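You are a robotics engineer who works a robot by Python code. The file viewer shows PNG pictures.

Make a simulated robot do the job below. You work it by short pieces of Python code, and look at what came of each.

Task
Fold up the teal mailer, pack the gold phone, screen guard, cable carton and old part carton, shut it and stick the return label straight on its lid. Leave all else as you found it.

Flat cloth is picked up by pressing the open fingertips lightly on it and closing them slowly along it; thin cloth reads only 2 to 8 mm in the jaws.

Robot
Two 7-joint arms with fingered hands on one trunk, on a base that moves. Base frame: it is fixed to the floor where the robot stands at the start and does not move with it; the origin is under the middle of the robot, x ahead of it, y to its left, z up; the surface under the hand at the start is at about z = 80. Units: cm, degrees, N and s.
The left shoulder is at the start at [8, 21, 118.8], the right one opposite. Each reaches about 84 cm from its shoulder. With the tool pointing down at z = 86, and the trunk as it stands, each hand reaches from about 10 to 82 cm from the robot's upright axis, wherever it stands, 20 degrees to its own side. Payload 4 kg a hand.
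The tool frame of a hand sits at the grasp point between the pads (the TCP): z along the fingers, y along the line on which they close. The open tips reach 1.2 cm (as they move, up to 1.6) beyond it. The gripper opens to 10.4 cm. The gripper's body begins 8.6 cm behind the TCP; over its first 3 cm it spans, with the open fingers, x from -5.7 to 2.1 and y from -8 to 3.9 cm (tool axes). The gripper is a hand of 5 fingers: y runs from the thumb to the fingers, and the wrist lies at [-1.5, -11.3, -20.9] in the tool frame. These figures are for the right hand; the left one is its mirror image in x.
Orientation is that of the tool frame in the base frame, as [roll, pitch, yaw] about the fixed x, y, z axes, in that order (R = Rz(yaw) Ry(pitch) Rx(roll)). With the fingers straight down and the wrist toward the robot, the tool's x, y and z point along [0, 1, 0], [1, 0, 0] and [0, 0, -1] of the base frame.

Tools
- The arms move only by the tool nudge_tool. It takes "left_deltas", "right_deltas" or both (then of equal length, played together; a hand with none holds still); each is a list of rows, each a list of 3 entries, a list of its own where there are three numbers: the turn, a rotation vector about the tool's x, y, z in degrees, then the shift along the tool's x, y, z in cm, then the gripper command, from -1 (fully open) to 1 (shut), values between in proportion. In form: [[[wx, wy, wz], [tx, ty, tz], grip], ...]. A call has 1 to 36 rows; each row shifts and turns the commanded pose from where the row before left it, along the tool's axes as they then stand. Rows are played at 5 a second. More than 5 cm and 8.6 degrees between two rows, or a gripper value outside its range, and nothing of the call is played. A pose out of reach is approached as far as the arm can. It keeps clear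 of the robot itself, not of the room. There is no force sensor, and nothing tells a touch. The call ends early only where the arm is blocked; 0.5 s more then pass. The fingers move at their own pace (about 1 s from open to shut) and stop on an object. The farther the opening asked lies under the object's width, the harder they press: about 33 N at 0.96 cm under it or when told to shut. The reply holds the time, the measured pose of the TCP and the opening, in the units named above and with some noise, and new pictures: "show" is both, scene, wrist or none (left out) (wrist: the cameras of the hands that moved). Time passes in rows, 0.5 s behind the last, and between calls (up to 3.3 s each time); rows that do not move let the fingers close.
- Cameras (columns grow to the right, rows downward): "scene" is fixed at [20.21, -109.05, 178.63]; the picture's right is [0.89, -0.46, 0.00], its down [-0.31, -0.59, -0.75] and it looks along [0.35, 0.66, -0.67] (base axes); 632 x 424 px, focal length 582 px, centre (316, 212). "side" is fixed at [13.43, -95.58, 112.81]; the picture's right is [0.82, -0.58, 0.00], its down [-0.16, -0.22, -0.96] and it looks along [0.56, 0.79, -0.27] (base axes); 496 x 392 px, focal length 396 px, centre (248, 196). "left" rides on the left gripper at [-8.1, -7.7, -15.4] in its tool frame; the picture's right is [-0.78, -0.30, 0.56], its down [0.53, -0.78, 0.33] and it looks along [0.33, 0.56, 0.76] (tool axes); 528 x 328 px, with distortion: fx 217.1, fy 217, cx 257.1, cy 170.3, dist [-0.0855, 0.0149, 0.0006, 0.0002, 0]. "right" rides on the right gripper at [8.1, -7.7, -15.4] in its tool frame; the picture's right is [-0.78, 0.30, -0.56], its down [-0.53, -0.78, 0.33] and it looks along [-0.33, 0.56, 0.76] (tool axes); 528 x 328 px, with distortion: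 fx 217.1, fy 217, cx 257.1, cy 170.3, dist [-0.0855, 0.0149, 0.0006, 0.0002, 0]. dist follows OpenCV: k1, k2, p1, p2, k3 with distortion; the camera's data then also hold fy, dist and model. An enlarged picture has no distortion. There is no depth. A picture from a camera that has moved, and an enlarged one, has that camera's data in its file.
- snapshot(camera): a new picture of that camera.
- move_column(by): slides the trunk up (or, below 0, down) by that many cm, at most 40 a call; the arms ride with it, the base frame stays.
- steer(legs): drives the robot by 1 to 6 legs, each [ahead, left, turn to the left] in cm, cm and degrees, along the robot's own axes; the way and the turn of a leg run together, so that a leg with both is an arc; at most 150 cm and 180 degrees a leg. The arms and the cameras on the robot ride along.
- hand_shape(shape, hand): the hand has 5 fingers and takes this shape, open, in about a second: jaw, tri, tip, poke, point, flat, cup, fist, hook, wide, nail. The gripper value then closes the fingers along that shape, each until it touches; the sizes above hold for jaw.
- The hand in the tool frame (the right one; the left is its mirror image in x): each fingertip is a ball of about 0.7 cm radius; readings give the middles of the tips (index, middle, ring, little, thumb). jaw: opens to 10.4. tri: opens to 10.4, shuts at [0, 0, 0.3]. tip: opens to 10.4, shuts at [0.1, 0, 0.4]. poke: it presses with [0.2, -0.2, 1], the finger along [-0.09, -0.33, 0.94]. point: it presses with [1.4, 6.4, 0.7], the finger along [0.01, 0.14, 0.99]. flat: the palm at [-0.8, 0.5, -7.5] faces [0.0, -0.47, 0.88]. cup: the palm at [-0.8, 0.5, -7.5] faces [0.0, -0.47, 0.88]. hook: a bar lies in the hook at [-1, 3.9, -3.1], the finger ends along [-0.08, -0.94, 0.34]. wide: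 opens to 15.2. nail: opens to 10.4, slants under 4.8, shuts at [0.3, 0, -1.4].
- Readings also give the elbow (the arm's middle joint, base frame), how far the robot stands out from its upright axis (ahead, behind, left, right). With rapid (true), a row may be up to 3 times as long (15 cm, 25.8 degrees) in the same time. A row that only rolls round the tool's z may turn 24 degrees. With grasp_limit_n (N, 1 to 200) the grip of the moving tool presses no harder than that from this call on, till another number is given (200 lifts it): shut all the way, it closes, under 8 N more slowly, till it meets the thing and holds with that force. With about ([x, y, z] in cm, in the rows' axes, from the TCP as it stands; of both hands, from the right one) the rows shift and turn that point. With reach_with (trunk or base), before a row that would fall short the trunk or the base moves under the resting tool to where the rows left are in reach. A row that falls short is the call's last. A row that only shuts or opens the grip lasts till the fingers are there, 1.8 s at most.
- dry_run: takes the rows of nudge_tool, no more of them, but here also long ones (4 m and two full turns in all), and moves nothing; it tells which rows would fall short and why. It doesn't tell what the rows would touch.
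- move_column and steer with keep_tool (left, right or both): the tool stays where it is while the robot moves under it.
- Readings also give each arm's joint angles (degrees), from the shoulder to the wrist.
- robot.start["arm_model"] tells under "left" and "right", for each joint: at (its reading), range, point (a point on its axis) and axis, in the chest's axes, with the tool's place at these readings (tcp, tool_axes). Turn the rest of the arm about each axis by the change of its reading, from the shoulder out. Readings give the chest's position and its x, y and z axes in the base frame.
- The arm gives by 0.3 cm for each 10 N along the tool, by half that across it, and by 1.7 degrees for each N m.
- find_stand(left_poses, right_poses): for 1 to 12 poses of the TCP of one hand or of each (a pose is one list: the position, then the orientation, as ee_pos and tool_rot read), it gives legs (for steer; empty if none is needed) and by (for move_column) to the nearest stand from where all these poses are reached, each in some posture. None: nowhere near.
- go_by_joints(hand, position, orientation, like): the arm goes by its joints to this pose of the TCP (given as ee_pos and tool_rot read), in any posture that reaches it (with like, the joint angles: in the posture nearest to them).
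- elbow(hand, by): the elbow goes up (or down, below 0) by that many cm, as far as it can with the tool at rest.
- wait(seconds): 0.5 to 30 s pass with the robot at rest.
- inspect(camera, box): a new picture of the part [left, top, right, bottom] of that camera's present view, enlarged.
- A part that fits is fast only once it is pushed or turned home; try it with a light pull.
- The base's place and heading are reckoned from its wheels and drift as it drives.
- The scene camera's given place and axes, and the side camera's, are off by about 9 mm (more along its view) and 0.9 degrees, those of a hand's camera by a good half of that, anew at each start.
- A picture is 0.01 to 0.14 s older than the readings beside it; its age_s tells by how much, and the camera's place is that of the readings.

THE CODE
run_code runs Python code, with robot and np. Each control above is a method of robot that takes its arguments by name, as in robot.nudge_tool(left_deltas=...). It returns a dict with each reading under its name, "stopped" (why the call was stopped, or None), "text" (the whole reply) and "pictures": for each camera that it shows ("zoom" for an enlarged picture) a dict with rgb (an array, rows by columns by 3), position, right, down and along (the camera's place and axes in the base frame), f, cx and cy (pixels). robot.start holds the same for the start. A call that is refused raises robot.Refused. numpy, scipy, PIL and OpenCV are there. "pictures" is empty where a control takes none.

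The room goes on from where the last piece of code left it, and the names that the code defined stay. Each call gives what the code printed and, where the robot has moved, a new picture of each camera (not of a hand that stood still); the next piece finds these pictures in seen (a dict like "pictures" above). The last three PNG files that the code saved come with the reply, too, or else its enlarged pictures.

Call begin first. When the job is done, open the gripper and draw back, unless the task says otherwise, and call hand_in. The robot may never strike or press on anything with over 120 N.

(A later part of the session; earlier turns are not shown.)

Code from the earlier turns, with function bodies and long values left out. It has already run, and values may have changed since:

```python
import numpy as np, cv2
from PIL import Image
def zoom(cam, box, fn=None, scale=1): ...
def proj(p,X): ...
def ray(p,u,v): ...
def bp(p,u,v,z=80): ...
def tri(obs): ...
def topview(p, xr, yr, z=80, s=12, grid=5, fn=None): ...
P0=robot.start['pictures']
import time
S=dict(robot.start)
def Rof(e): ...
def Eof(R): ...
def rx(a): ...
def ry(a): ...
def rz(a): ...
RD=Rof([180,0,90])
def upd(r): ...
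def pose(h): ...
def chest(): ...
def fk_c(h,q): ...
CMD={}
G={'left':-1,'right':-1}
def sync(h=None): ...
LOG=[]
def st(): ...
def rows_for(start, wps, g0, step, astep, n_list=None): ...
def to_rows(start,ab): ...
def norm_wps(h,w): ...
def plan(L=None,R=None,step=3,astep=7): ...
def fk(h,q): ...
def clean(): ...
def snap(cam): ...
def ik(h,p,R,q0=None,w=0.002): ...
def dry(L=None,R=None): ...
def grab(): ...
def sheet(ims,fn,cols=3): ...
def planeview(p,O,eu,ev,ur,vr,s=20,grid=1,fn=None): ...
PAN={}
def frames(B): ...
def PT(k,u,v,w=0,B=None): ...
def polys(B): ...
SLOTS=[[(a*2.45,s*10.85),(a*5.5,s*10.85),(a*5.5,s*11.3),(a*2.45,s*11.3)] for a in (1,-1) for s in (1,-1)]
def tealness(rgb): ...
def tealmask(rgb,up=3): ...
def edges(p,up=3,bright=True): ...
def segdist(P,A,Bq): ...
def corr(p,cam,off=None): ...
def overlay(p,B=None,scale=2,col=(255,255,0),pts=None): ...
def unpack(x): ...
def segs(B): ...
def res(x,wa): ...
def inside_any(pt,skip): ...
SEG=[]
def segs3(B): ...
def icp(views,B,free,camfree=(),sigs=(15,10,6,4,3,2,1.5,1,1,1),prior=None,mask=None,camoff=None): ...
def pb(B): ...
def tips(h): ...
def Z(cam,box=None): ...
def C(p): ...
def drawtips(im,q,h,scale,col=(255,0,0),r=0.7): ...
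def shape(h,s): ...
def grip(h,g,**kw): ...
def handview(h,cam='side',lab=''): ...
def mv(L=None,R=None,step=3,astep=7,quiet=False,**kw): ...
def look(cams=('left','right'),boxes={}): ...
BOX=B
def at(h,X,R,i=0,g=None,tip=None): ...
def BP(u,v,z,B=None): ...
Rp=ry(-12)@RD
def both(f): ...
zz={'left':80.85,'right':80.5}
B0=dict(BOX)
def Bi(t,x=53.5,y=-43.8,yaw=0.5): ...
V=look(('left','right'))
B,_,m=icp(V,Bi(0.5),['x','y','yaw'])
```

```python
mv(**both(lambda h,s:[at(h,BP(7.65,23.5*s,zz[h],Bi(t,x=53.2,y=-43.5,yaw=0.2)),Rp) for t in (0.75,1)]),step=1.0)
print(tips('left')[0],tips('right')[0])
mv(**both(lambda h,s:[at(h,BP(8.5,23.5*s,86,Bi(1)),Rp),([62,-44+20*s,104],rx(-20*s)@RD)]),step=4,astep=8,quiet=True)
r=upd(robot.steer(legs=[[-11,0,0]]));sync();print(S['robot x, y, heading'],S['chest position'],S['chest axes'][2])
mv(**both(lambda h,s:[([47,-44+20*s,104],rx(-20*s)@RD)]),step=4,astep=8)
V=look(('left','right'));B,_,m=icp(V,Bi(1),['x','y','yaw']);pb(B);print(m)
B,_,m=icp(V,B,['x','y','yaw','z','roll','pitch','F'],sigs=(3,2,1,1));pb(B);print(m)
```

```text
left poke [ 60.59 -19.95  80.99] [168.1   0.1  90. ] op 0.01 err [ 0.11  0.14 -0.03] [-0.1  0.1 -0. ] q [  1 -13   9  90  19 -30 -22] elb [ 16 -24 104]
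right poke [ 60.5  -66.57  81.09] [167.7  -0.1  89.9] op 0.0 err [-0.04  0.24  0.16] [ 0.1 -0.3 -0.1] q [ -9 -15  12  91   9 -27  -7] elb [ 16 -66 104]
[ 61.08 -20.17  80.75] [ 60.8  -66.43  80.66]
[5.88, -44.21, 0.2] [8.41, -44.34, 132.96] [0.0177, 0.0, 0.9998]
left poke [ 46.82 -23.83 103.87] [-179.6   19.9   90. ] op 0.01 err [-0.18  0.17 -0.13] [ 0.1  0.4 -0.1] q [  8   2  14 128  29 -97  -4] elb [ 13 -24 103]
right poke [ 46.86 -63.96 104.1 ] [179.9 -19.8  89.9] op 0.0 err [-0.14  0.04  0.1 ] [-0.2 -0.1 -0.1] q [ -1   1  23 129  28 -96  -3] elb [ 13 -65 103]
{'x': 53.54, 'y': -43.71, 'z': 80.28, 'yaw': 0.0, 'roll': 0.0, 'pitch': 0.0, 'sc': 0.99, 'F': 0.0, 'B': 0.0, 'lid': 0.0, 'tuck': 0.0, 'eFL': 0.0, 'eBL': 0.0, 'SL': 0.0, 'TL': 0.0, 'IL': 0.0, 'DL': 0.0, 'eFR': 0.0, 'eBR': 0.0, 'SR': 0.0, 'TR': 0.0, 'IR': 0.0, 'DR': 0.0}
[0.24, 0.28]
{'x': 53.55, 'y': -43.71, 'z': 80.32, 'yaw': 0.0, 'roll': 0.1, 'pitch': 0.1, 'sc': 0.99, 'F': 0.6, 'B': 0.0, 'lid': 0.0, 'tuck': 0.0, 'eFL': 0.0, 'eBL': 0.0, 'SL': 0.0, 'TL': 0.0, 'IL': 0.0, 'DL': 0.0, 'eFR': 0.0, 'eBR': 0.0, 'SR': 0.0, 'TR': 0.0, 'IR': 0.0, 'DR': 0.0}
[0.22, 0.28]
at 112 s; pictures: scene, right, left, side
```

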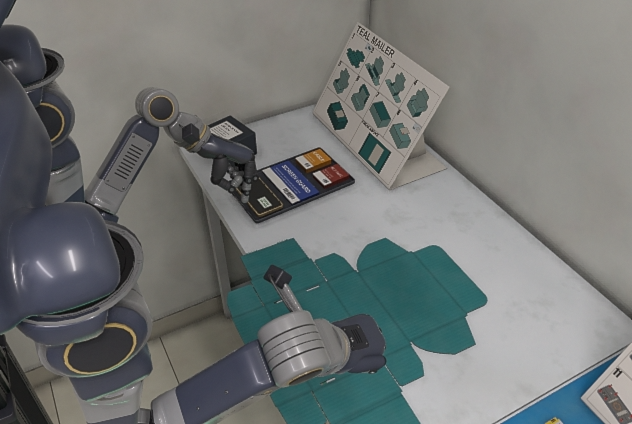

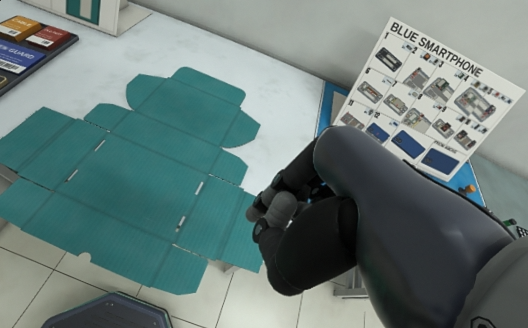

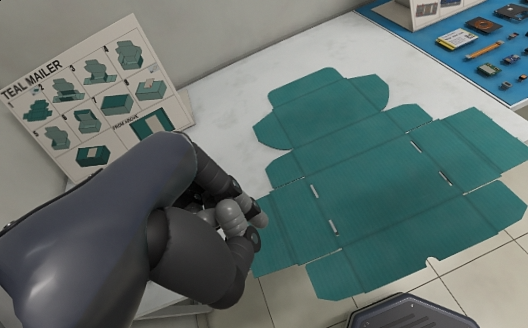

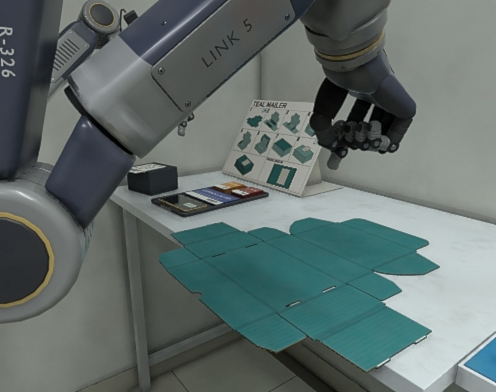

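```python
BOX=dict(B,roll=0,pitch=0,F=0,z=80.3)
def hand_caps(h,sh,g):
    t=(np.clip(g,-1,1)+1)/2; L=lambda a,b:np.array(a)*(1-t)+np.array(b)*t
    caps=[]
    def chain(n,pts,rs):
        for i in range(len(pts)-1): caps.append((n+str(i),np.array(pts[i],float),np.array(pts[i+1],float),rs[i]))
    for x in (0.8,-1,-2.7,-4.3): caps.append(('palm',np.array([x,-3.5,-12.0]),np.array([x,2.0 if x>-4 else 1.2,-8.7 if x>-4 else -9.2]),1.5))
    caps.append(('wrist',np.array([-1.5,-5.8,-14.0]),np.array([-1.5,-11.3,-20.9]),3.7))
    caps.append(('j6',np.array([-4.0,-11.3,-20.9]),np.array([1,-11.3,-20.9]),4.5))
    caps.append(('cam',np.array([8.5,-8.4,-16.3]),np.array([8.1,-7.7,-15.4]),2.2))
    caps.append(('stalk',np.array([8.1,-7.7,-15.4]),np.array([1,-7,-15.4]),0.9))
    MC={'i':(0.9,3.2,-7.8),'m':(-1.1,3.4,-7.7),'r':(-3.0,3.0,-8.0),'l':(-4.7,2.3,-8.5)};fr=[0.9,0.85,0.75]
    def curled(n):
        x,dz={'m':(-1.0,0),'r':(-2.7,-0.7),'l':(-4.0,-1.4)}[n]
        chain(n,[MC[n],(x,3.2,-3.0+dz),(x,0.4,-3.1+dz),(x,-0.5,-4.7+dz)],fr)
    def jawf(n,x,dz=0):
        chain(n,[MC[n],L((x,4.7,-3.3+dz),(x,1.8,-3.2+dz)),L((x,5.5,-1+dz),(x,1.1,-0.8+dz)),L((x,5.9,0.33+dz),(x,0.6,0.4+dz))],fr)
    tr=[1.45,0.95,0.8];TB=(0.3,-3.1,-8.6)
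    def jawt(): chain('t',[TB,L((0,-4.2,-5.6),(0,-3.5,-5.5)),L((0,-5.4,-1.7),(0,-1.9,-1.4)),L((0,-6,0.2),(0,-0.8,0.3))],tr)
    if sh=='jaw': jawf('i',0.6);jawf('m',-1.1);jawf('r',-2.8,-0.4);jawf('l',-4.3,-1.8);jawt()
    elif sh=='tri': jawf('i',0.6);jawf('m',-1.1);curled('r');curled('l');jawt()
    elif sh=='tip': jawf('i',0.15);[curled(n) for n in 'mrl'];jawt()
    elif sh=='poke':
        chain('i',[MC['i'],(0.5,1.7,-3.2),(0.3,0.8,-0.8),(0.26,0.05,0.35)],fr);[curled(n) for n in 'mrl']
        chain('t',[TB,(0.5,-4.0,-5.5),(0.6,-2.1,-2.4),(0.65,-0.3,-4.1)],tr)
    elif sh=='point':
        chain('i',[MC['i'],(1.1,4.4,-3.2),(1.3,5.2,-0.8),(1.36,5.77,0.31)],fr);[curled(n) for n in 'mrl']
        chain('t',[TB,(1.2,-2.0,-5.0),(1.7,0.7,-2.4),(1.78,3.1,-2.7)],tr)
    elif sh=='flat':
        for n,tp in zip('imrl',[(1.1,9.13,-1.89),(-1.03,10.6,-1.8),(-3.28,9.7,-2.34),(-5.53,7.56,-3.58)]):
            a=np.array(MC[n]);b=np.array(tp);chain(n,[a,a+(b-a)*0.55,a+(b-a)*0.85,b],fr)
        chain('t',[(1.5,-2.5,-9),(2.8,0.3,-7.4),(3.6,3.6,-5.6),(4.15,5.67,-4.67)],tr)
    m=np.array([-1,1,1]) if h=='left' else np.ones(3)
    return [(n,a*m,b*m,r) for n,a,b,r in caps]
_hp={}
def hand_pts(h,sh,g):
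    key=(h,sh,round(g,2))
    if key not in _hp:
        N=[];P=[];Rr=[]
        for n,a,b,r in hand_caps(h,sh,g):
            k=max(2,int(np.linalg.norm(b-a)/0.5)+1)
            P.append(np.linspace(a,b,k));N+=[n]*k;Rr+=[r]*k
        _hp[key]=(np.array(N),np.concatenate(P),np.array(Rr))
    return _hp[key]
def poly_dist(P,poly):
    A=np.array(poly,float);Bq=np.roll(A,-1,0);d=Bq-A;p=P[:,None,:2]
    t=np.clip(((p-A)*d).sum(-1)/(d*d).sum(-1),0,1);e=np.linalg.norm(p-(A+t[...,None]*d),axis=-1).min(1)
    c=((A[:,1]>p[...,1])!=(Bq[:,1]>p[...,1]))&(p[...,0]<d[:,0]*(p[...,1]-A[:,1])/(d[:,1]+1e-12)+A[:,0])
    e[c.sum(1)%2==1]=0
    return np.hypot(e,P[:,2]+0.1)-0.1
EDGE=48.7
def clear(h,p,R,g=None,B=None,sh=None,thr=0.6,other=None):
    B=B or BOX;N,P,Rr=hand_pts(h,sh or S[h+'_shape'],G[h] if g is None else g);W=p+P@R.T;out={}
    def add(k,d):
        for n in set(N[d<thr]): out[n+':'+k]=round(float(d[N==n].min()),1)
    for k,M in frames(B).items():
        add(k,poly_dist((np.c_[W,np.ones(len(W))]@np.linalg.inv(M).T)[:,:3],PAN[k][3])-Rr)
    add('table',np.hypot(np.maximum(EDGE-W[:,0],0),np.maximum(np.maximum(W[:,2]-80.05,76-W[:,2]),0))-Rr)
    if other is not None:
        h2='left' if h=='right' else 'right';N2,P2,R2=hand_pts(h2,other[3] if len(other)>3 else S[h2+'_shape'],G[h2] if other[2] is None else other[2]);W2=other[0]+P2@other[1].T
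        D=np.linalg.norm(W[:,None]-W2,axis=-1)-Rr[:,None]-R2
        if D.min()<3: i,j=np.unravel_index(D.argmin(),D.shape);out['HAND '+N[i]+'-'+N2[j]]=round(float(D.min()),1)
    return {str(k):v for k,v in out.items()}
def ori(yaw=0,pitch=0,roll=0): return rz(yaw)@ry(-pitch)@rx(roll)@RD
TIP={('point','right'):np.array([1.36,5.77,0.31]),('point','left'):np.array([-1.36,5.77,0.31]),('poke','right'):np.array([0.28,0.08,0.35]),('poke','left'):np.array([-0.25,0.03,0.35])}
RL=ori(-75,5); holdL=at('left',BP(1.5,4,81.0),RL)
Rr_=ori(25,35)
path=[at('right',PT('F',-14.0,-4,-0.95,dict(BOX,F=a)),Rr_,tip=TIP['point','right']) for a in range(-20,141,20)]
for a,w in zip(range(-20,141,20),path):
    Bx=dict(BOX,F=max(a,0))
    print(a,clear('right',*w,B=Bx,sh='point',other=holdL),clear('left',*holdL,B=Bx),ik('right',w[0],w[1])[0].round())
print(ik('left',holdL[0],holdL[1]))
dry(L=[holdL],R=path)
```

```text
-20 {'i1:F': 0.3, 'm0:F': 0.5, 'l1:F': -0.3, 'r1:F': 0.3, 'i0:F': 0.2, 'l0:F': -0.4, 'r0:F': -0.0, 'l1:eFR': -0.1, 'l0:eFR': -0.2} {'i2:base': -0.1, 'i2:table': 0.2} [-22. -29.  -6.  67.   8.  36.  -9.]
0 {'i2:F': -0.6, 'm1:F': 0.6, 'i1:F': -0.8, 'm0:F': 0.5, 'r1:F': 0.5, 'r0:F': 0.5} {'i2:base': -0.1, 'i2:table': 0.2} [-22. -33.  -7.  73.   8.  33. -10.]
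20 {'i2:F': -0.2, 'i1:F': -0.4, 'r0:F': 0.6} {'i2:base': -0.1, 'i2:table': 0.2} [-22. -36.  -7.  79.   8.  30. -10.]
40 {'i2:F': 0.0, 'i1:F': 0.1} {'i2:base': -0.1, 'i2:table': 0.2} [-22. -38.  -6.  85.   9.  26. -11.]
60 {'i2:F': 0.0, 'i1:F': 0.5} {'i2:base': -0.1, 'i2:table': 0.2} [-23. -38.  -5.  89.   9.  22. -11.]
80 {'i2:F': 0.0} {'i2:base': -0.1, 'i2:table': 0.2} [-25. -36.  -3.  91.  10.  18. -11.]
100 {'i2:F': -0.0} {'i2:base': -0.1, 'i2:table': 0.2} [-27. -33.  -0.  91.  10.  15. -10.]
120 {'i2:F': -0.0} {'i2:base': -0.1, 'i2:table': 0.2} [-30. -29.   3.  89.  11.  14.  -8.]
140 {'i2:F': 0.0} {'i2:base': -0.1, 'i2:table': 0.2} [-33. -26.   7.  85.  10.  14.  -6.]
(array([ -5.22,  18.2 ,  -0.26,  64.93,  41.75, -70.79, -80.38]), np.float64(0.0018174557783368682))
every row is in reach
every row is in reach
at 112 s; pictures: scene, side
```

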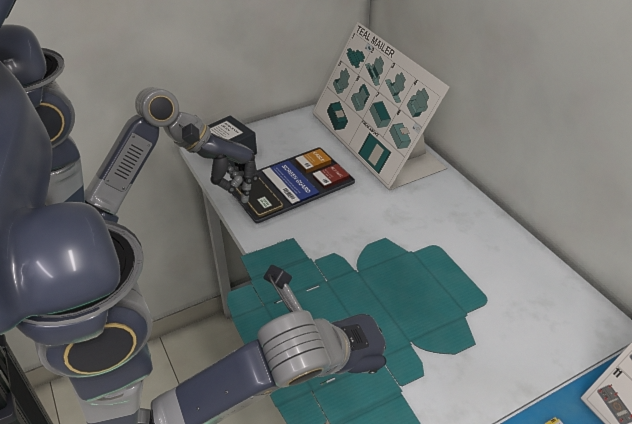

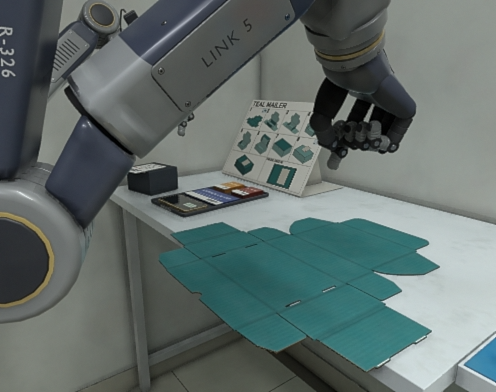

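```python
Rr_=ori(12,42)
def fpath(k,u,v,R,angs,h='right',w=-0.95,key=None,sh='point',B=None):
    return [at(h,PT(k,u,v,w,dict(B or BOX,**{key or k:a})),R,tip=TIP[sh,h]) for a in angs]
angs=list(range(-20,101,20))
path=fpath('F',-14.0,-3.5,Rr_,angs)
for a,w in zip(angs,path): print(a,clear('right',*w,B=dict(BOX,F=max(a,0)),sh='point',other=holdL))
pre=[at('right',BP(-17.5,-3.5,92),Rr_,tip=TIP['point','right']),at('right',BP(-17.5,-3.5,77.5),Rr_,tip=TIP['point','right'])]
print([clear('right',*w,sh='point') for w in pre]); dry(R=pre+path)
shape('right','point')
mv(L=[at('left',BP(1.5,4,90),RL),at('left',BP(1.5,4,82),RL)],step=4,astep=8,quiet=True)
for z in (81.3,81.0,80.8):
    mv(L=at('left',BP(1.5,4,z),RL),quiet=True); print(z,tips('left')[0])
mv(R=pre,step=4,astep=8)
```

```text
-20 {}
0 {'i2:F': -0.4, 'i1:F': -0.6}
20 {'i2:F': -0.0, 'i1:F': -0.1}
40 {'i2:F': 0.0, 'i1:F': 0.3}
60 {'i2:F': 0.0}
80 {'i2:F': 0.0}
100 {'i2:F': -0.0}
[{}, {}]
every row is in reach
81.3 [ 54.88 -39.71  81.05]
81.0 [ 54.99 -39.71  81.14]
80.8 [ 54.83 -39.69  81.08]
left poke [ 54.98 -39.63  81.34] [174.7   0.3  15. ] op 0.01 err [-0.2  -0.07  0.23] [-0.4  0.2  0. ] q [ -4  19  -2  64  43 -70 -80] elb [ 22 -24 104]
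right point [ 31.98 -49.36  73.89] [138.2   0.2 102. ] op 0.0 err [-0.18  0.07  0.02] [-0.2  0.2 -0. ] q [ 10 -32 -23  52   0  57 -12] elb [ -3 -63 108]
at 122 s; pictures: scene, right, left, side
```

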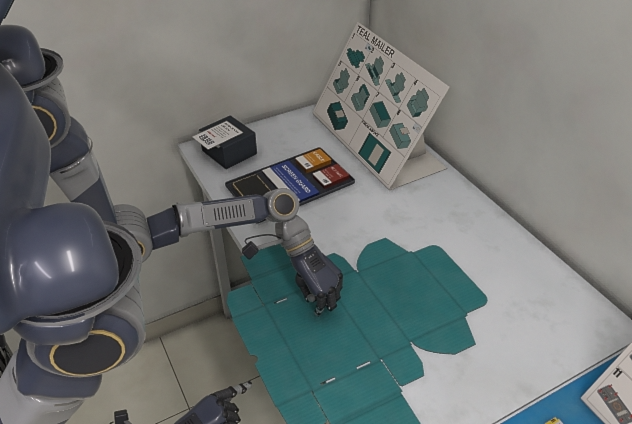

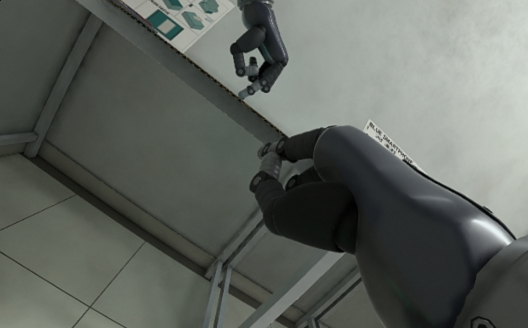

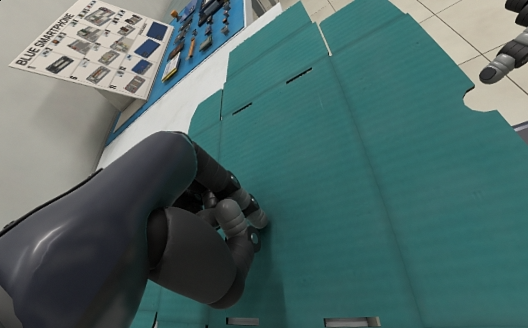

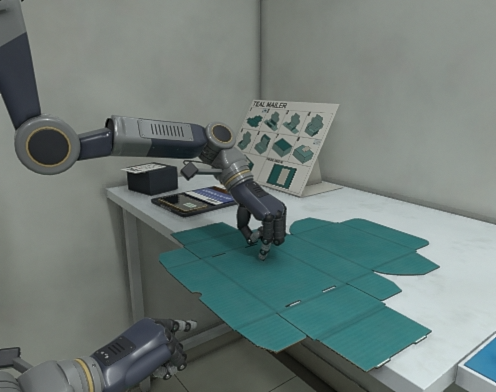

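```python
mv(R=fpath('F',-14.0,-3.5,Rr_,range(-20,91,10)),step=1.2)
p1=Z('side',[130,190,370,380]);p1s=Z('scene',[200,230,440,424])
mv(R=fpath('F',-14.0,-3.5,Rr_,range(80,19,-10)),step=1.2); upd(robot.wait(seconds=1))
p2=Z('side',[130,190,370,380]);p2s=Z('scene',[200,230,440,424])
sheet([overlay(C(p1),dict(BOX,F=90),1),overlay(C(p1s),dict(BOX,F=90),1),overlay(C(p2),dict(BOX,F=60),1),overlay(C(p2s),dict(BOX,F=60),1)],'a.png',2)
```

```text
left poke [ 55.31 -39.52  81.34] [174.8   0.1  15.1] op 0.01 err [0.13 0.04 0.23] [-0.2  0.   0.1] q [ -4  19  -2  64  43 -70 -80] elb [ 22 -24 104]
right point [ 40.8  -49.29  82.83] [138.2   0.3 102. ] op 9.59 err [-0.19  0.14 -0.16] [-0.3  0.1 -0. ] q [  9 -36 -22  81   0  32 -13] elb [ -5 -63 109]
left poke [ 55.04 -39.56  81.22] [175.    0.3  15. ] op 0.01 err [-0.14 -0.    0.11] [-0.1  0.3  0. ] q [ -4  19  -2  64  43 -70 -80] elb [ 22 -24 104]
right point [ 35.53 -49.46  77.87] [138.1   0.3 102. ] op 0.0 err [-0.14 -0.03 -0.08] [-0.3  0.  -0. ] q [  8 -36 -21  67   0  46 -12] elb [ -4 -63 109]
at 128 s; pictures: scene, right, side, a.png
```

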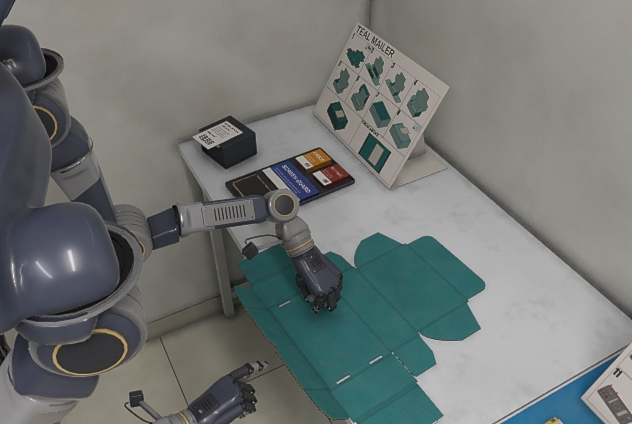

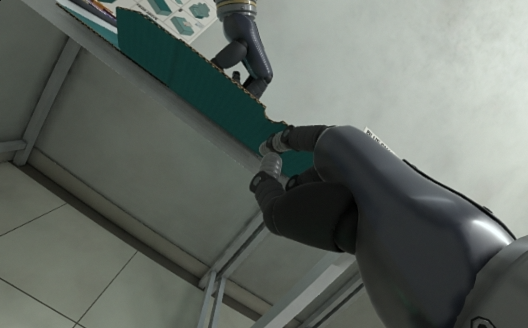

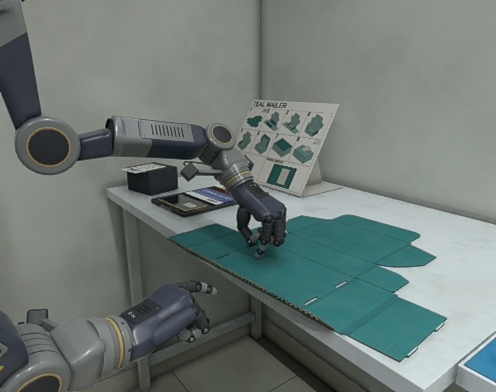

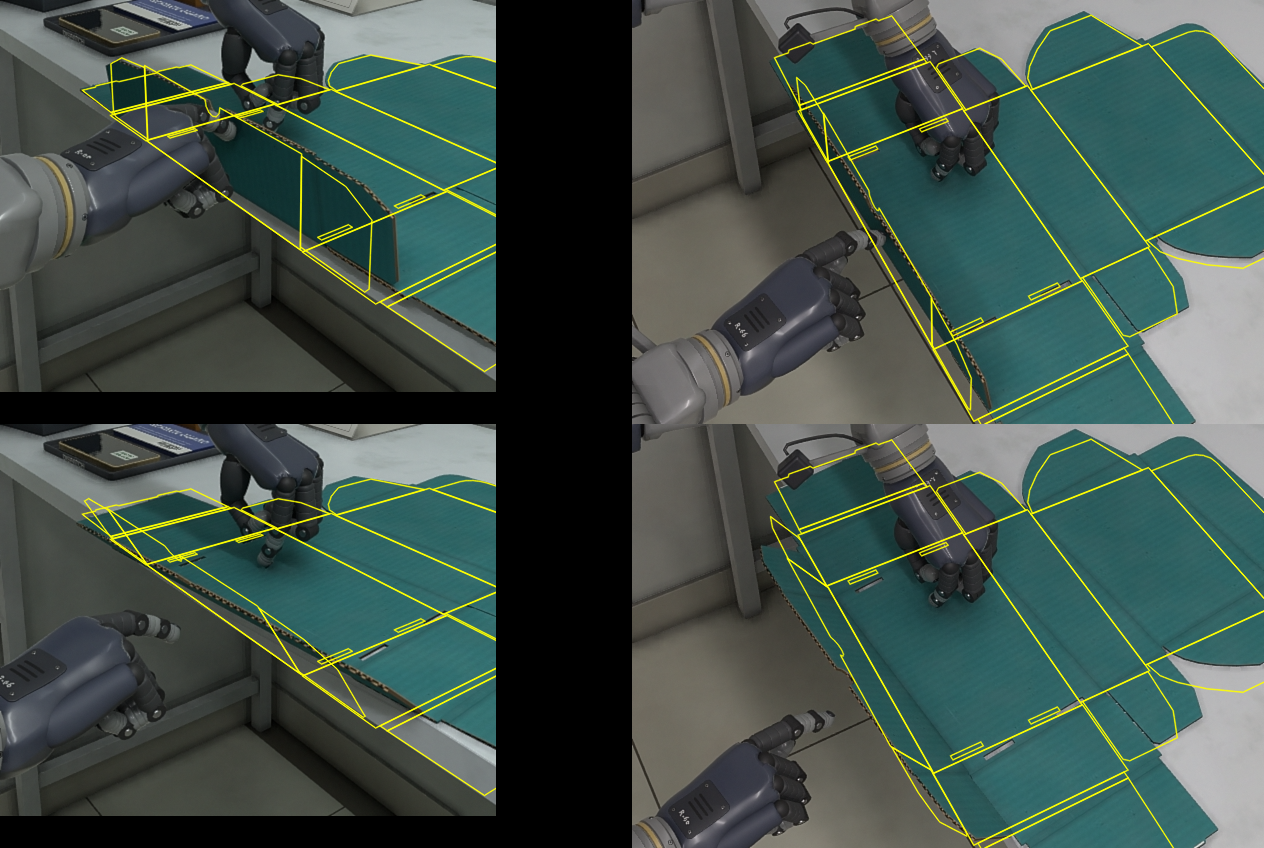

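```python
from scipy.ndimage import map_coordinates
SMP=[]
for k,a,b,o_,fr_ in SEG:
    L=np.linalg.norm(b-a);n=max(1,int(round(L/0.8)))
    for j in range(n): SMP.append((k,a+(b-a)*(j+.5)/n,(b-a)/L,1.0 if fr_ else 0.25))
for s_ in SLOTS:
    for i in range(4):
        a,b=np.array(s_[i]),np.array(s_[(i+1)%4]);L=np.linalg.norm(b-a);n=max(1,int(round(L/0.8)))
        for j in range(n): SMP.append(('base',a+(b-a)*(j+.5)/n,(b-a)/L,1.0))
KL=list(PAN);MK=np.array([KL.index(s[0]) for s in SMP]);MP=np.array([[*s[1],-0.08,1] for s in SMP]);MD=np.array([[*s[2],0,0] for s in SMP]);MW=np.array([s[3] for s in SMP])
def smp3(B):
    T=frames(B);M=np.array([T[k] for k in KL])[MK]
    return np.einsum('nij,nj->ni',M,MP)[:,:3],np.einsum('nij,nj->ni',M,MD)[:,:3],T
def robot_spheres():
    P=[];Rr=[]
    for h in ('left','right'):
        sh=S[h+'_shape']; sh=sh if sh in('jaw','tri','tip','poke','point','flat') else 'jaw'
        N,p,r=hand_pts(h,sh,G[h]);p0,R=pose(h);ok=(N!='cam')&(N!='stalk')
        P.append((p0+p@R.T)[ok][::2]);Rr.append(r[ok][::2]+0.25)
        pts=fk(h,S[h+'_joint angles'])[2]
        for a,b in((1,3),(3,5)): P.append(np.linspace(pts[a],pts[b],12));Rr.append(np.full(12,5.5))
    return np.concatenate(P),np.concatenate(Rr)
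def inpoly(p,poly):
    A=np.array(poly,float);Bq=np.roll(A,-1,0);d=Bq-A;p=p[:,None,:]
    return (((A[:,1]>p[...,1])!=(Bq[:,1]>p[...,1]))&(p[...,0]<d[:,0]*(p[...,1]-A[:,1])/(d[:,1]+1e-12)+A[:,0])).sum(1)%2==1
def visible(p,X,T):
    q=p['q'];o=q['position'];D=X-o;L=np.linalg.norm(D,axis=1);U=D/L[:,None]
    ok=(U@q['along']>0.5);uv=proj(q,X);H,W=p['rgb'].shape[:2]
    ok&=(uv[:,0]>3)&(uv[:,0]<W-4)&(uv[:,1]>3)&(uv[:,1]<H-4)
    for i,k in enumerate(KL):
        Mi=np.linalg.inv(T[k]);ol=Mi[:3,:3]@o+Mi[:3,3];Ul=U@Mi[:3,:3].T
        t=(-0.08-ol[2])/(Ul[:,2]+1e-12);c=ok&(t>0)&(t<L-0.5)&(MK!=i)
        if c.any(): ok[np.where(c)[0][inpoly((ol+t[c,None]*Ul[c])[:,:2],PAN[k][3])]]=False
    P,Rr=p['sph'];V=P-o;dv=np.linalg.norm(V,axis=1);kp=dv>Rr+0.5;V=V[kp];Rr=Rr[kp];t=U@V.T
    ok&=~(((dv[kp]**2-t*t)<Rr**2)&(t>0)&(t<L[:,None])).any(1)
    return ok,uv
def prep(p):
    f=np.sqrt(p['rgb'].astype(np.float32)+4)*12
    p['g']=[]
    for sg in (0.8,2.0):
        b=cv2.GaussianBlur(f,(0,0),sg);p['g'].append((cv2.Sobel(b,cv2.CV_32F,1,0)/8*sg,cv2.Sobel(b,cv2.CV_32F,0,1)/8*sg))
    p['q']=C(p);p['sph']=robot_spheres();return p
def gsamp(p,uv,n,lv=0):
    gx,gy=p['g'][lv];sh=uv.shape[:-1];u=uv.reshape(-1,1,2).astype(np.float32)
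    a=cv2.remap(gx,u[...,0],u[...,1],cv2.INTER_LINEAR).reshape(*sh,3);b=cv2.remap(gy,u[...,0],u[...,1],cv2.INTER_LINEAR).reshape(*sh,3)
    gn=np.linalg.norm(a*n[...,0:1]+b*n[...,1:2],axis=-1);gt=np.linalg.norm(-a*n[...,1:2]+b*n[...,0:1],axis=-1)
    return np.maximum(gn-gt,0)
def normals(q,X,Dd,uv):
    d=proj(q,X+0.05*Dd)-uv;d/=np.linalg.norm(d,axis=1,keepdims=True)+1e-9;return np.c_[-d[:,1],d[:,0]]
def score(V,B,lv=1):
    X,Dd,T=smp3(B);s=0
    for p in V:
        ok,uv=visible(p,X,T)
        if ok.sum()==0: continue
        g=gsamp(p,uv[ok],normals(p['q'],X[ok],Dd[ok],uv[ok]),lv);s+=(MW[ok]*(np.tanh(g/6)-0.2)).sum()
    return s
def scan(V,B,k,vals,lv=1,show=False):
    sc=[score(V,dict(B,**{k:v}),lv) for v in vals];i=int(np.argmax(sc))
    if show: print(k,[(round(float(v),1),int(s-max(sc))) for v,s in zip(vals,sc)])
    return dict(B,**{k:float(vals[i])})
def refine(V,B,free,rs=(8,6,4,3,3),prior=0.15,shift=False):
    B=dict(B);x=np.array([B[k] for k in free]+([0,0,0] if shift else []),float);xi=x.copy()
    def qq(p,x):
        if not shift or p['cam'] in('left','right'): return p['q']
        q=dict(p['q']);R=rz(x[-1]);c=np.array([60,-44,0]);q['position']=c+R@(q['position']-c)+[x[-3],x[-2],0]
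        for k in('right','down','along'): q[k]=R@q[k]
        return q
    for r in rs:
        b=dict(B,**dict(zip(free,x)));X,Dd,T=smp3(b);obs=[]
        for p in V:
            ok,uv=visible(p,X,T)
            if ok.sum()==0: continue
            q=qq(p,x);uv=proj(q,X[ok]);n=normals(q,X[ok],Dd[ok],uv);ts=np.arange(-r,r+.1,0.5)
            g=gsamp(p,uv[:,None]+ts[None,:,None]*n[:,None],n[:,None]);ge=np.tanh(g/12)*np.exp(-0.5*(ts/r)**2)
            j=ge.argmax(1);gm=g[np.arange(len(j)),j];w=MW[ok]*np.tanh(gm/5)**2/(1+(ts[j]/(0.5*r))**2)
            obs.append((p,ok,n,(uv*n).sum(1)+ts[j],w))
        def f(x):
            X=smp3(dict(B,**dict(zip(free,x))))[0];return np.concatenate([(proj(qq(p,x),X[ok])*n).sum(1)-t for p,ok,n,t,w in obs])
        w=np.concatenate([o[4] for o in obs]);r0=f(x);J=np.stack([(f(x+1e-3*np.eye(len(x))[i])-r0)/1e-3 for i in range(len(x))],1)
        x=x-np.linalg.solve(J.T@(J*w[:,None])+prior**2*np.eye(len(x)),J.T@(w*r0)+prior**2*(x-xi))
    out=dict(B,**{k:float(v) for k,v in zip(free,x)})
    if shift: return out,x[-3:]
    return out
WS=np.zeros(3)
def C(p):
    q=corr(p,p['cam'])
    if p['cam'] in('scene','side'):
        R=rz(WS[2]);c=np.array([60,-44,0]);q['position']=c+R@(q['position']-c)+[WS[0],WS[1],0]
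        for k in('right','down','along'): q[k]=R@q[k]
    return q
def autobox(cam,B=None,m=12):
    P=np.concatenate(list(polys(B or BOX).values()));p=dict(P0[cam],cam=cam);uv=proj(C(p),P);H,W=p['rgb'].shape[:2]
    return [int(max(0,uv[:,0].min()-m)),int(max(0,uv[:,1].min()-2*m)),int(min(W,uv[:,0].max()+m)),int(min(H,uv[:,1].max()+m))]
def look(cams=('left','right','scene','side'),B=None):
    return [prep(Z(c,autobox(c,B) if c in('scene','side') else None)) for c in cams]
def ov(p,B=None,scale=1.25):
    X,Dd,T=smp3(B or BOX);ok,uv=visible(p,X,T);im=cv2.resize(p['rgb'],None,fx=scale,fy=scale,interpolation=cv2.INTER_CUBIC)
    for (u,v),w in zip((uv[ok]+.5)*scale-.5,MW[ok]): cv2.circle(im,(int(u*8),int(v*8)),7,(255,255,0) if w==1 else (255,90,90),-1,cv2.LINE_AA,3)
    return im
def pb(B): print({k:round(v,2 if k in('x','y','z') else 1) for k,v in B.items() if abs(v)>0.05 and k!='sc'})
t=time.time();V=look();B=dict(BOX,F=45,yaw=8,x=54.2,y=-43.9)
for k,vals in [('yaw',np.arange(0,16,1)),('x',np.arange(53,56,.3)),('y',np.arange(-46,-42,.3)),('F',np.arange(20,80,3)),('yaw',np.arange(0,16,.5))]: B=scan(V,B,k,vals)
B,ws=refine(V,B,['x','y','yaw','F','eFL','eFR'],shift=True);pb(B);print(ws,time.time()-t)
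sheet([ov(p,B) for p in V],'a.png',2)
```

```text
{'x': 54.97, 'y': -44.45, 'z': 80.3, 'yaw': 6.9, 'F': 41.7, 'eFL': 0.1, 'eFR': 0.3}
[0.03 0.14 0.39] 3.657139301300049
at 128 s; pictures: a.png
```

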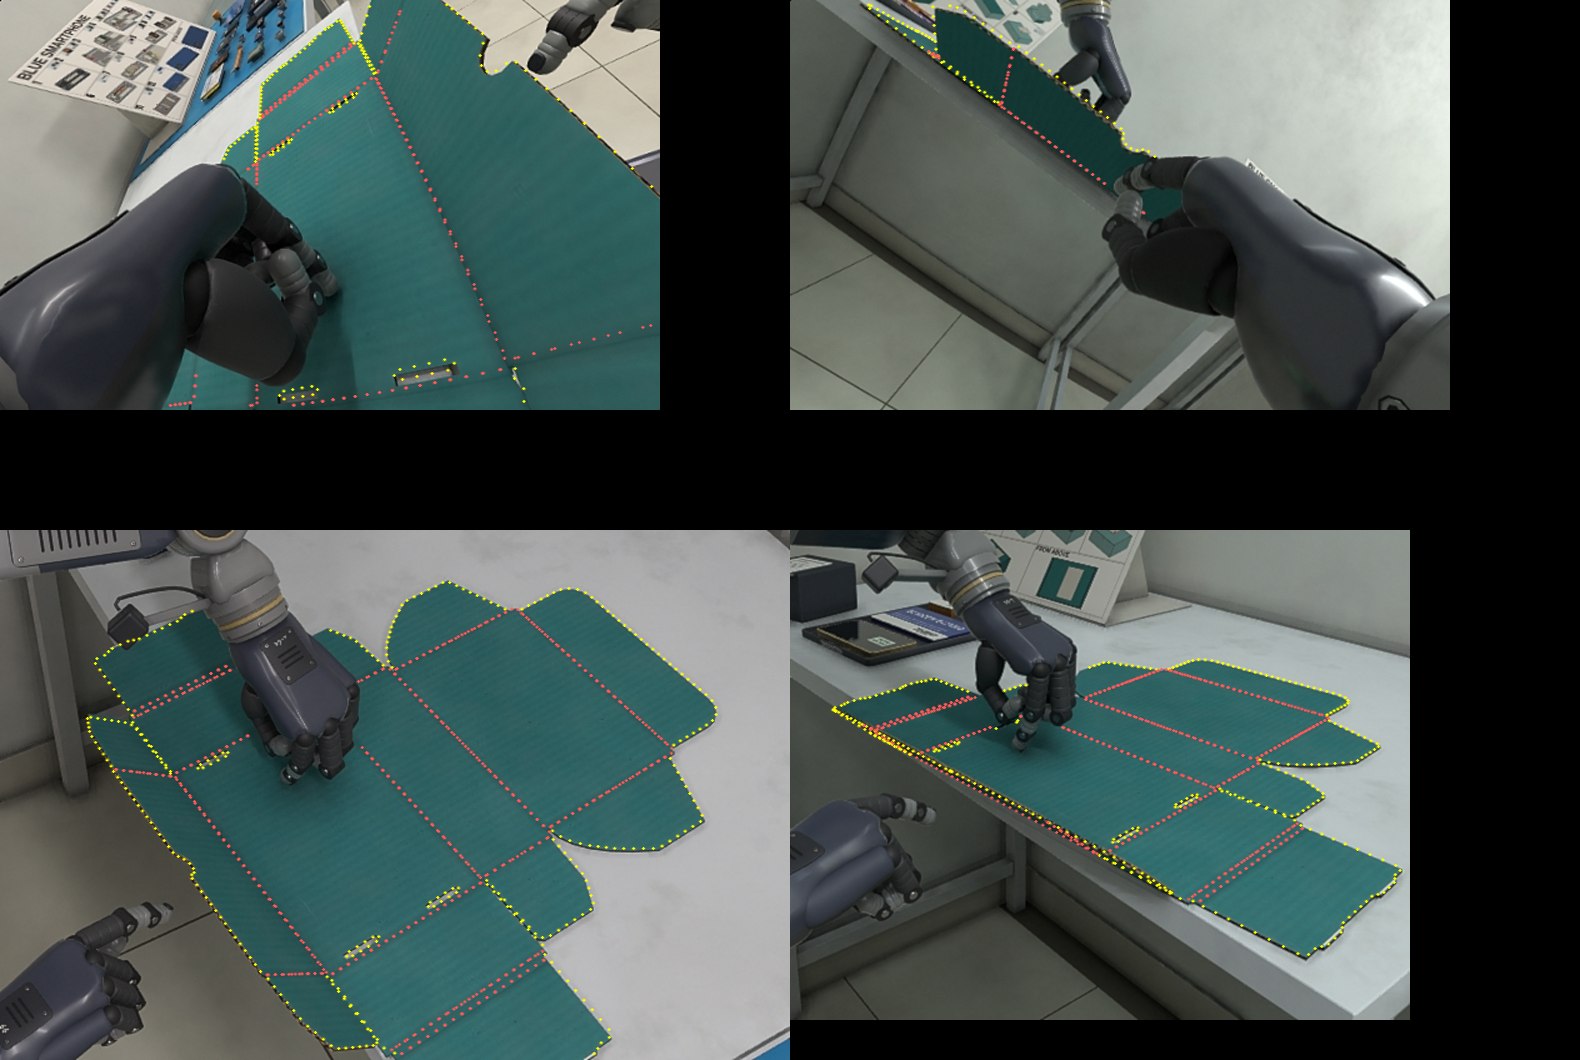

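```python
BOX=dict(B,eFL=0,eFR=0);WS+=ws
mv(L=at('left',BP(2,4,88),RL),quiet=True); shape('left','jaw')
RL=ori(BOX['yaw']-90,0)
print(clear('left',BP(2.5,0,81.4),RL,B=dict(BOX,F=140)))
mv(L=[(BP(2.5,0,87),RL),(BP(2.5,0,82),RL)],astep=8,quiet=True)
for z in (81.6,81.2,80.75):
    mv(L=(BP(2.5,0,z),RL),quiet=True); print(z,S['left_ee_pos'],tips('left')[:,2])
Rr_=ori(BOX['yaw']+8,42)
angs=list(range(20,136,23))
for a,w in zip(angs,fpath('F',-13.3,0,Rr_,angs)): print(a,clear('right',*w,B=dict(BOX,F=max(a,42)),sh='point',other=CMD['left']+(None,)))
```

```text
{'i2:base': 0.0, 'm2:base': 0.0, 't2:base': 0.1, 'r2:base': 0.4, 'i2:table': 0.3, 'm2:table': 0.3, 't2:table': 0.4}
81.6 [57.25, -44.14, 81.36] [81.06 80.96 81.27 83.05 81.19]
81.2 [57.3, -44.23, 81.38] [81.11 81.01 81.31 83.09 81.18]
80.75 [57.45, -44.24, 81.23] [81.04 81.09 81.27 83.04 80.9 ]
20 {}
43 {'i2:F': -0.0, 'i1:F': 0.4}
66 {'i2:F': 0.0}
89 {'i2:F': -0.0}
112 {'i2:F': 0.0}
135 {'i2:F': 0.0}
at 135 s; pictures: scene, left, side
```

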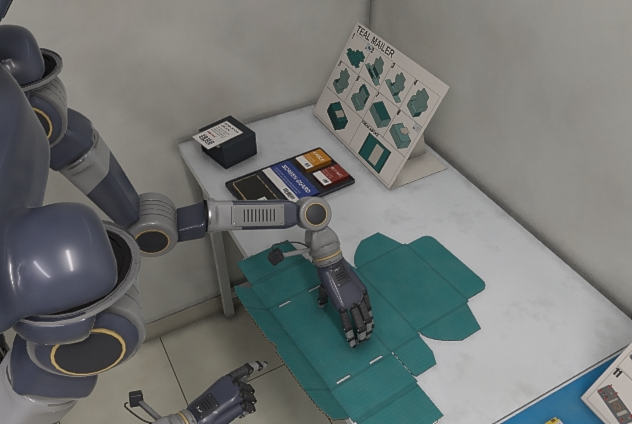

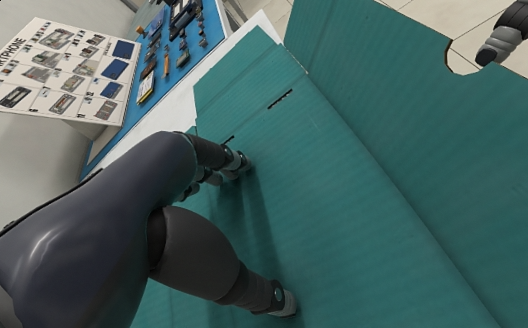

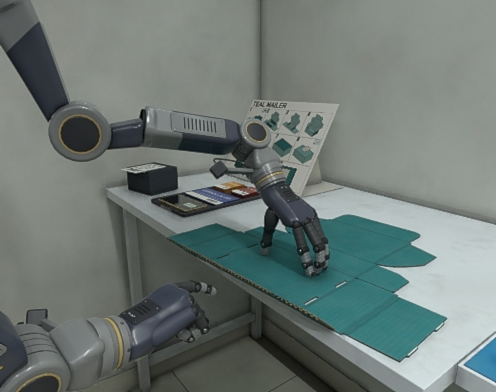

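```python
def est(B=None,free=('x','y','yaw'),scans=(),cams=('left','right','scene','side'),show=None,V=None,rs=(8,6,4,3,3)):
    global BOX,LV
    B=dict(B or BOX);V=V or look(cams,B);LV=V
    for k,vals in scans: B=scan(V,B,k,vals)
    B=refine(V,B,list(free),rs=rs);pb(B);BOX=B
    if show: sheet([ov(p,B,1.0 if len(show)>1 else 1.5) for p in V if p['cam'] in show],'a.png',2 if len(show)>1 else 1)
    return B
def rng(c,d,s): return np.arange(c-d,c+d+1e-6,s)
mv(R=fpath('F',-13.3,0,Rr_,range(25,136,10)),step=1.2)
est(dict(BOX,F=135),('x','y','yaw','F','eFL','eFR'),[('F',rng(130,16,2))])
mv(R=fpath('F',-13.3,0,Rr_,range(125,44,-10)),step=1.2,quiet=True);upd(robot.wait(seconds=1))
est(dict(BOX,F=90),('x','y','yaw','F','eFL','eFR'),[('F',rng(85,30,2))],show=('left','side'))
upd(robot.wait(seconds=10))
est(BOX,('x','y','yaw','F','eFL','eFR'));
```

```text
left jaw [ 57.65 -44.23  81.2 ] [178.6  -0.4   7.3] op 9.35 err [ 0.23 -0.08  0.45] [-1.3 -0.6  0.4] q [-10  29  -6  52  41 -69 -80] elb [ 27 -25 105]
right point [ 46.59 -47.25  81.36] [137.7   0.1 105.4] op 0.0 err [-0.23  0.17  0.05] [-0.  -0.3  0.5] q [ 11 -24 -26  74   1  29 -12] elb [  1 -64 106]
{'x': 55.48, 'y': -44.28, 'z': 80.3, 'yaw': 4.9, 'F': 122.8, 'eFL': 1.6, 'eFR': -1.6}
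{'x': 55.56, 'y': -44.24, 'z': 80.3, 'yaw': 4.8, 'F': 71.4, 'eFL': -0.5, 'eFR': -1.0}
{'x': 55.55, 'y': -44.23, 'z': 80.3, 'yaw': 4.8, 'F': 71.0, 'eFL': -0.4, 'eFR': -0.7}
at 159 s; pictures: scene, right, left, side, a.png
```

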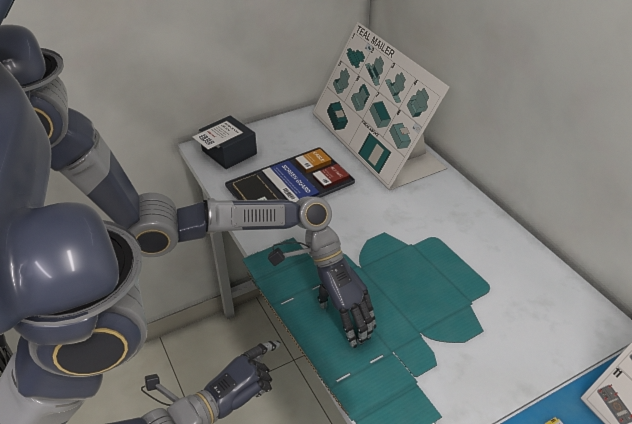

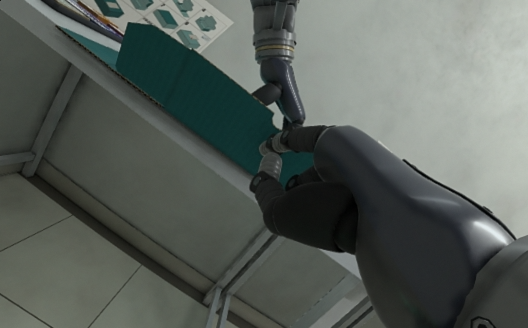

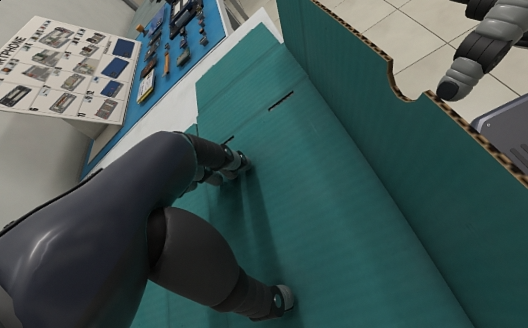

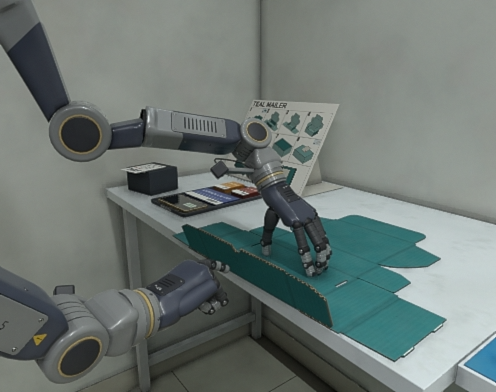

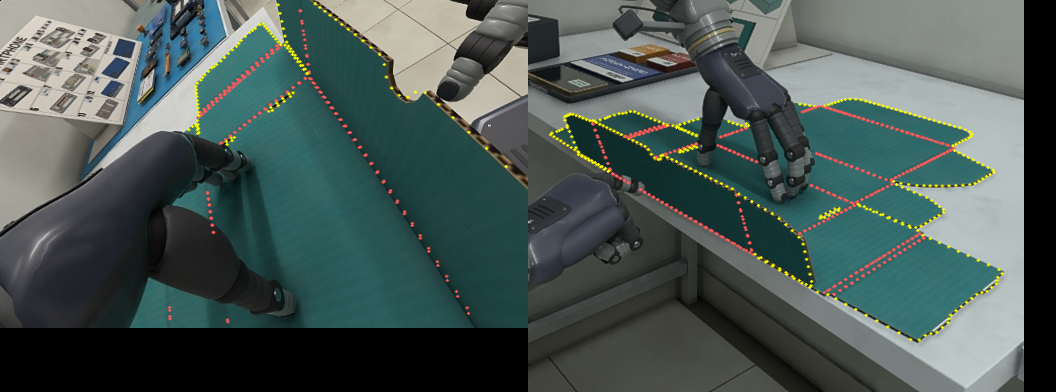

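```python
Rr_=ori(BOX['yaw']+8,38)
for a,w in zip((120,150),fpath('F',-13.3,0,Rr_,(120,150))): print(a,clear('right',*w,B=dict(BOX,F=a),sh='point',other=CMD['left']+(None,)),clear('left',*pose('left'),B=dict(BOX,F=a)))
mv(R=fpath('F',-13.3,0,Rr_,range(55,146,10),w=-0.7),step=1.2,quiet=True)
est(dict(BOX,F=140),('x','y','yaw','F','eFL','eFR'),[('F',rng(138,16,2))]);print(tips('right')[0],np.linalg.inv(frames(BOX)['F'])@np.r_[tips('right')[0],1])
a=145+(148-BOX['F'])
mv(R=fpath('F',-13.3,0,Rr_,[148],w=-0.65),step=1.2,quiet=True)
est(dict(BOX,F=147),('x','y','yaw','F','eFL','eFR'),[('F',rng(145,10,2))]);st()
mv(R=fpath('F',-13.3,0,Rr_,range(135,54,-10)),step=1.2,quiet=True);upd(robot.wait(seconds=1))
est(dict(BOX,F=90),('x','y','yaw','F','eFL','eFR'),[('F',rng(88,16,2))]);
```

```text
120 {'i2:F': 0.0} {'i2:base': 0.0, 'm2:base': 0.0, 't2:base': -0.2, 'r2:base': 0.4, 'i2:table': 0.3, 'm2:table': 0.3, 't2:table': 0.1}
150 {'i2:F': -0.0} {'i2:base': 0.0, 'm2:base': 0.0, 't2:base': -0.2, 'r2:base': 0.4, 'i2:table': 0.3, 'm2:table': 0.3, 't2:table': 0.1}
{'x': 55.69, 'y': -44.14, 'z': 80.3, 'yaw': 3.9, 'F': 137.4, 'eFL': -0.1, 'eFR': -1.3}
[ 52.32 -44.21  85.04] [-13.93   0.17  -0.71   1.  ]
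{'x': 55.81, 'y': -44.11, 'z': 80.3, 'yaw': 3.6, 'F': 139.1, 'eFL': -5.1, 'eFR': -5.9}
left jaw [ 57.62 -44.18  81.22] [178.7  -0.2   7.3] op 10.01 err [ 0.2  -0.03  0.47] [-1.3 -0.4  0.4] q [-10  29  -6  52  41 -69 -80] elb [ 27 -25 105]
right point [ 48.34 -46.63  80.7 ] [141.2  -0.1 103.1] op 0.0 err [0.03 0.09 0.18] [ 0.3 -0.8  0.3] q [ 21 -23 -34  73   4  23 -16] elb [  1 -62 106]
{'x': 55.84, 'y': -44.14, 'z': 80.3, 'yaw': 3.7, 'F': 87.1, 'eFL': -1.5, 'eFR': -2.5}
at 168 s; pictures: scene, right, left, side, 201_zoom.png, 206_zoom.png, 207_zoom.png
```

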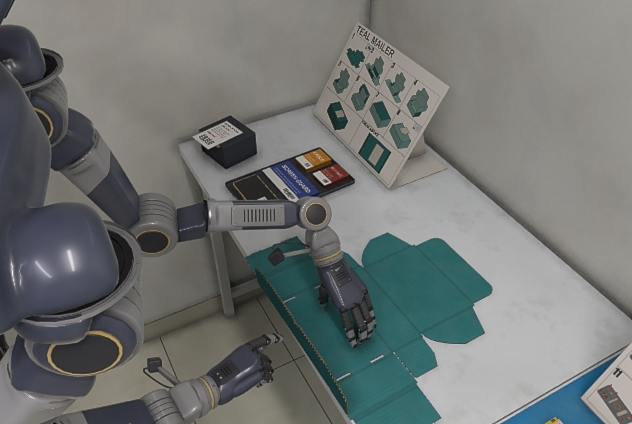

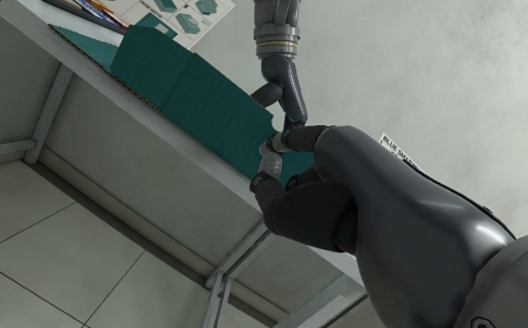

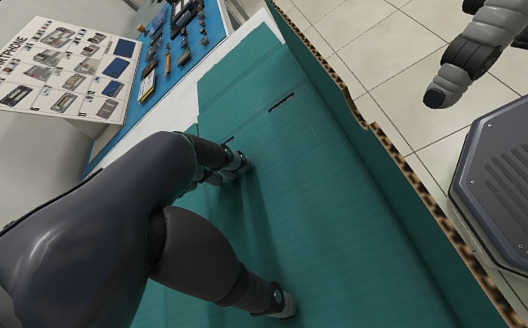

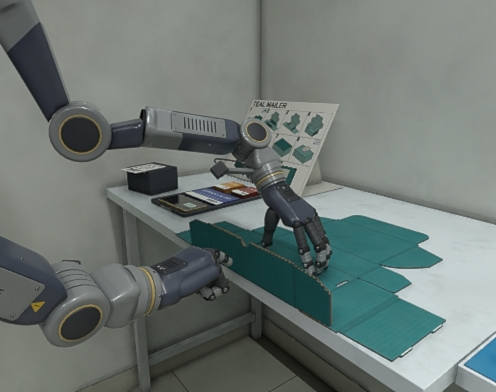

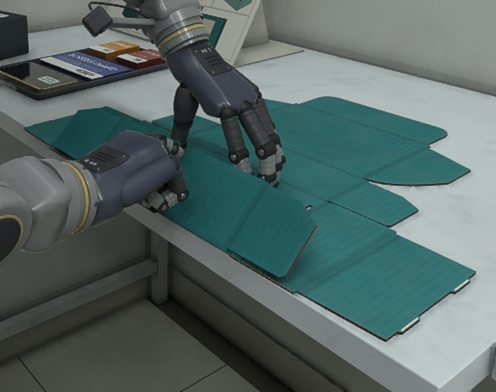

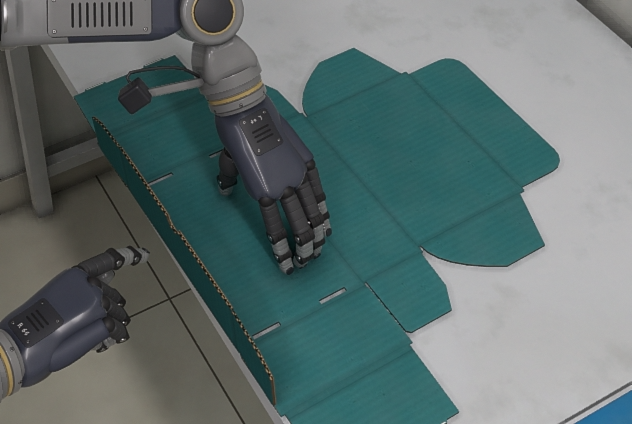

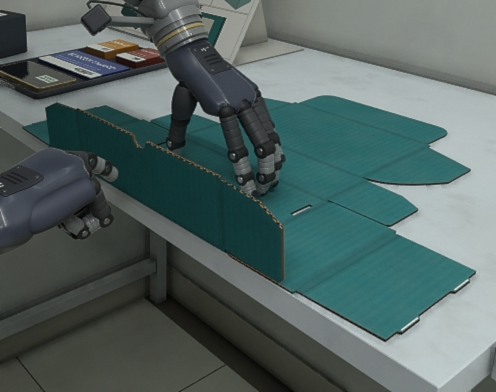

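```python
def tiny(): Image.fromarray(np.zeros((8,8,3),np.uint8)).save('a.png')
TIP['tip','right']=np.array([0.0,5.84,0.22]);TIP['tip','left']=np.array([0.0,5.84,0.22])
def mincl(h,p,R,g,B,sh,skip=(),other=None,T=None):
    N,P,Rr=hand_pts(h,sh,g);W=p+P@R.T;best=(9,'');W1=np.c_[W,np.ones(len(W))]
    for k,M in (T or frames(B)).items():
        d=poly_dist((W1@np.linalg.inv(M).T)[:,:3],PAN[k][3])-Rr
        for n,kk in skip:
            if kk==k: d[N==n]=9
        if d.min()<best[0]: best=(d.min(),N[d.argmin()]+':'+k)
    d=np.hypot(np.maximum(EDGE-W[:,0],0),np.maximum(np.maximum(W[:,2]-80.05,76-W[:,2]),0))-Rr
    for n,kk in skip:
        if kk=='table': d[N==n]=9
    if d.min()<best[0]: best=(d.min(),N[d.argmin()]+':table')
    if other is not None:
        h2='left' if h=='right' else 'right';N2,P2,R2=hand_pts(h2,other[3],other[2]);W2=other[0]+P2[::2]@other[1].T
        D=np.linalg.norm(W[::2,None]-W2,axis=-1)-Rr[::2,None]-R2[::2]-1.5
        if D.min()<best[0]: i,j=np.unravel_index(D.argmin(),D.shape);best=(D.min(),'HAND '+N[::2][i]+'-'+N2[::2][j])
    return round(float(best[0]),1),str(best[1])
def search(h,sh,k,u,v,angs,oris,other=None,key=None,w=-0.8,B=None,top=6,skip=None,tip=None,g=-1):
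    B=B or BOX;out=[];skip=skip or [('i2',k),('i1',k)];tip=TIP[sh,h] if tip is None else tip
    Bs=[dict(B,**{key or k:a}) for a in angs];Ts=[frames(b) for b in Bs];Xs=[(T[k]@[u,v,w,1])[:3] for T in Ts]
    for o in oris:
        R=ori(*o);c=[mincl(h,X-R@tip,R,g,b,sh,skip,other,T)+(a,) for X,b,T,a in zip(Xs,Bs,Ts,angs)];out.append((min(c),o))
    out.sort(key=lambda x:-x[0][0])
    for x in out[:top]: print(x)
import itertools
BOX.update(eFL=0,eFR=0)
RL=ori(BOX['yaw']-90,0);hL=(BP(2.5,4.5,80.75),RL,-1,'jaw')
for sh in('tip','point'):
    print(sh);search('right',sh,'eFR',-13.0,-16.0,(0,45,90,120,147),itertools.product((0,20,40,60),(-15,-5,5),(0,)),other=hL,top=4)
tiny()
```

```text
tip
((1.2, 'i0:eFR', 0), (0, -15, 0))
((1.2, 'i0:eFR', 0), (20, -15, 0))
((1.2, 'i0:eFR', 0), (40, -15, 0))
((1.2, 'i0:eFR', 0), (60, -15, 0))
point
((1.0, 't1:F', 147), (60, -15, 0))
((0.9, 't2:F', 147), (0, -15, 0))
((0.9, 't2:F', 147), (20, -15, 0))
((0.9, 't1:F', 147), (40, -15, 0))
at 168 s; pictures: a.png
```

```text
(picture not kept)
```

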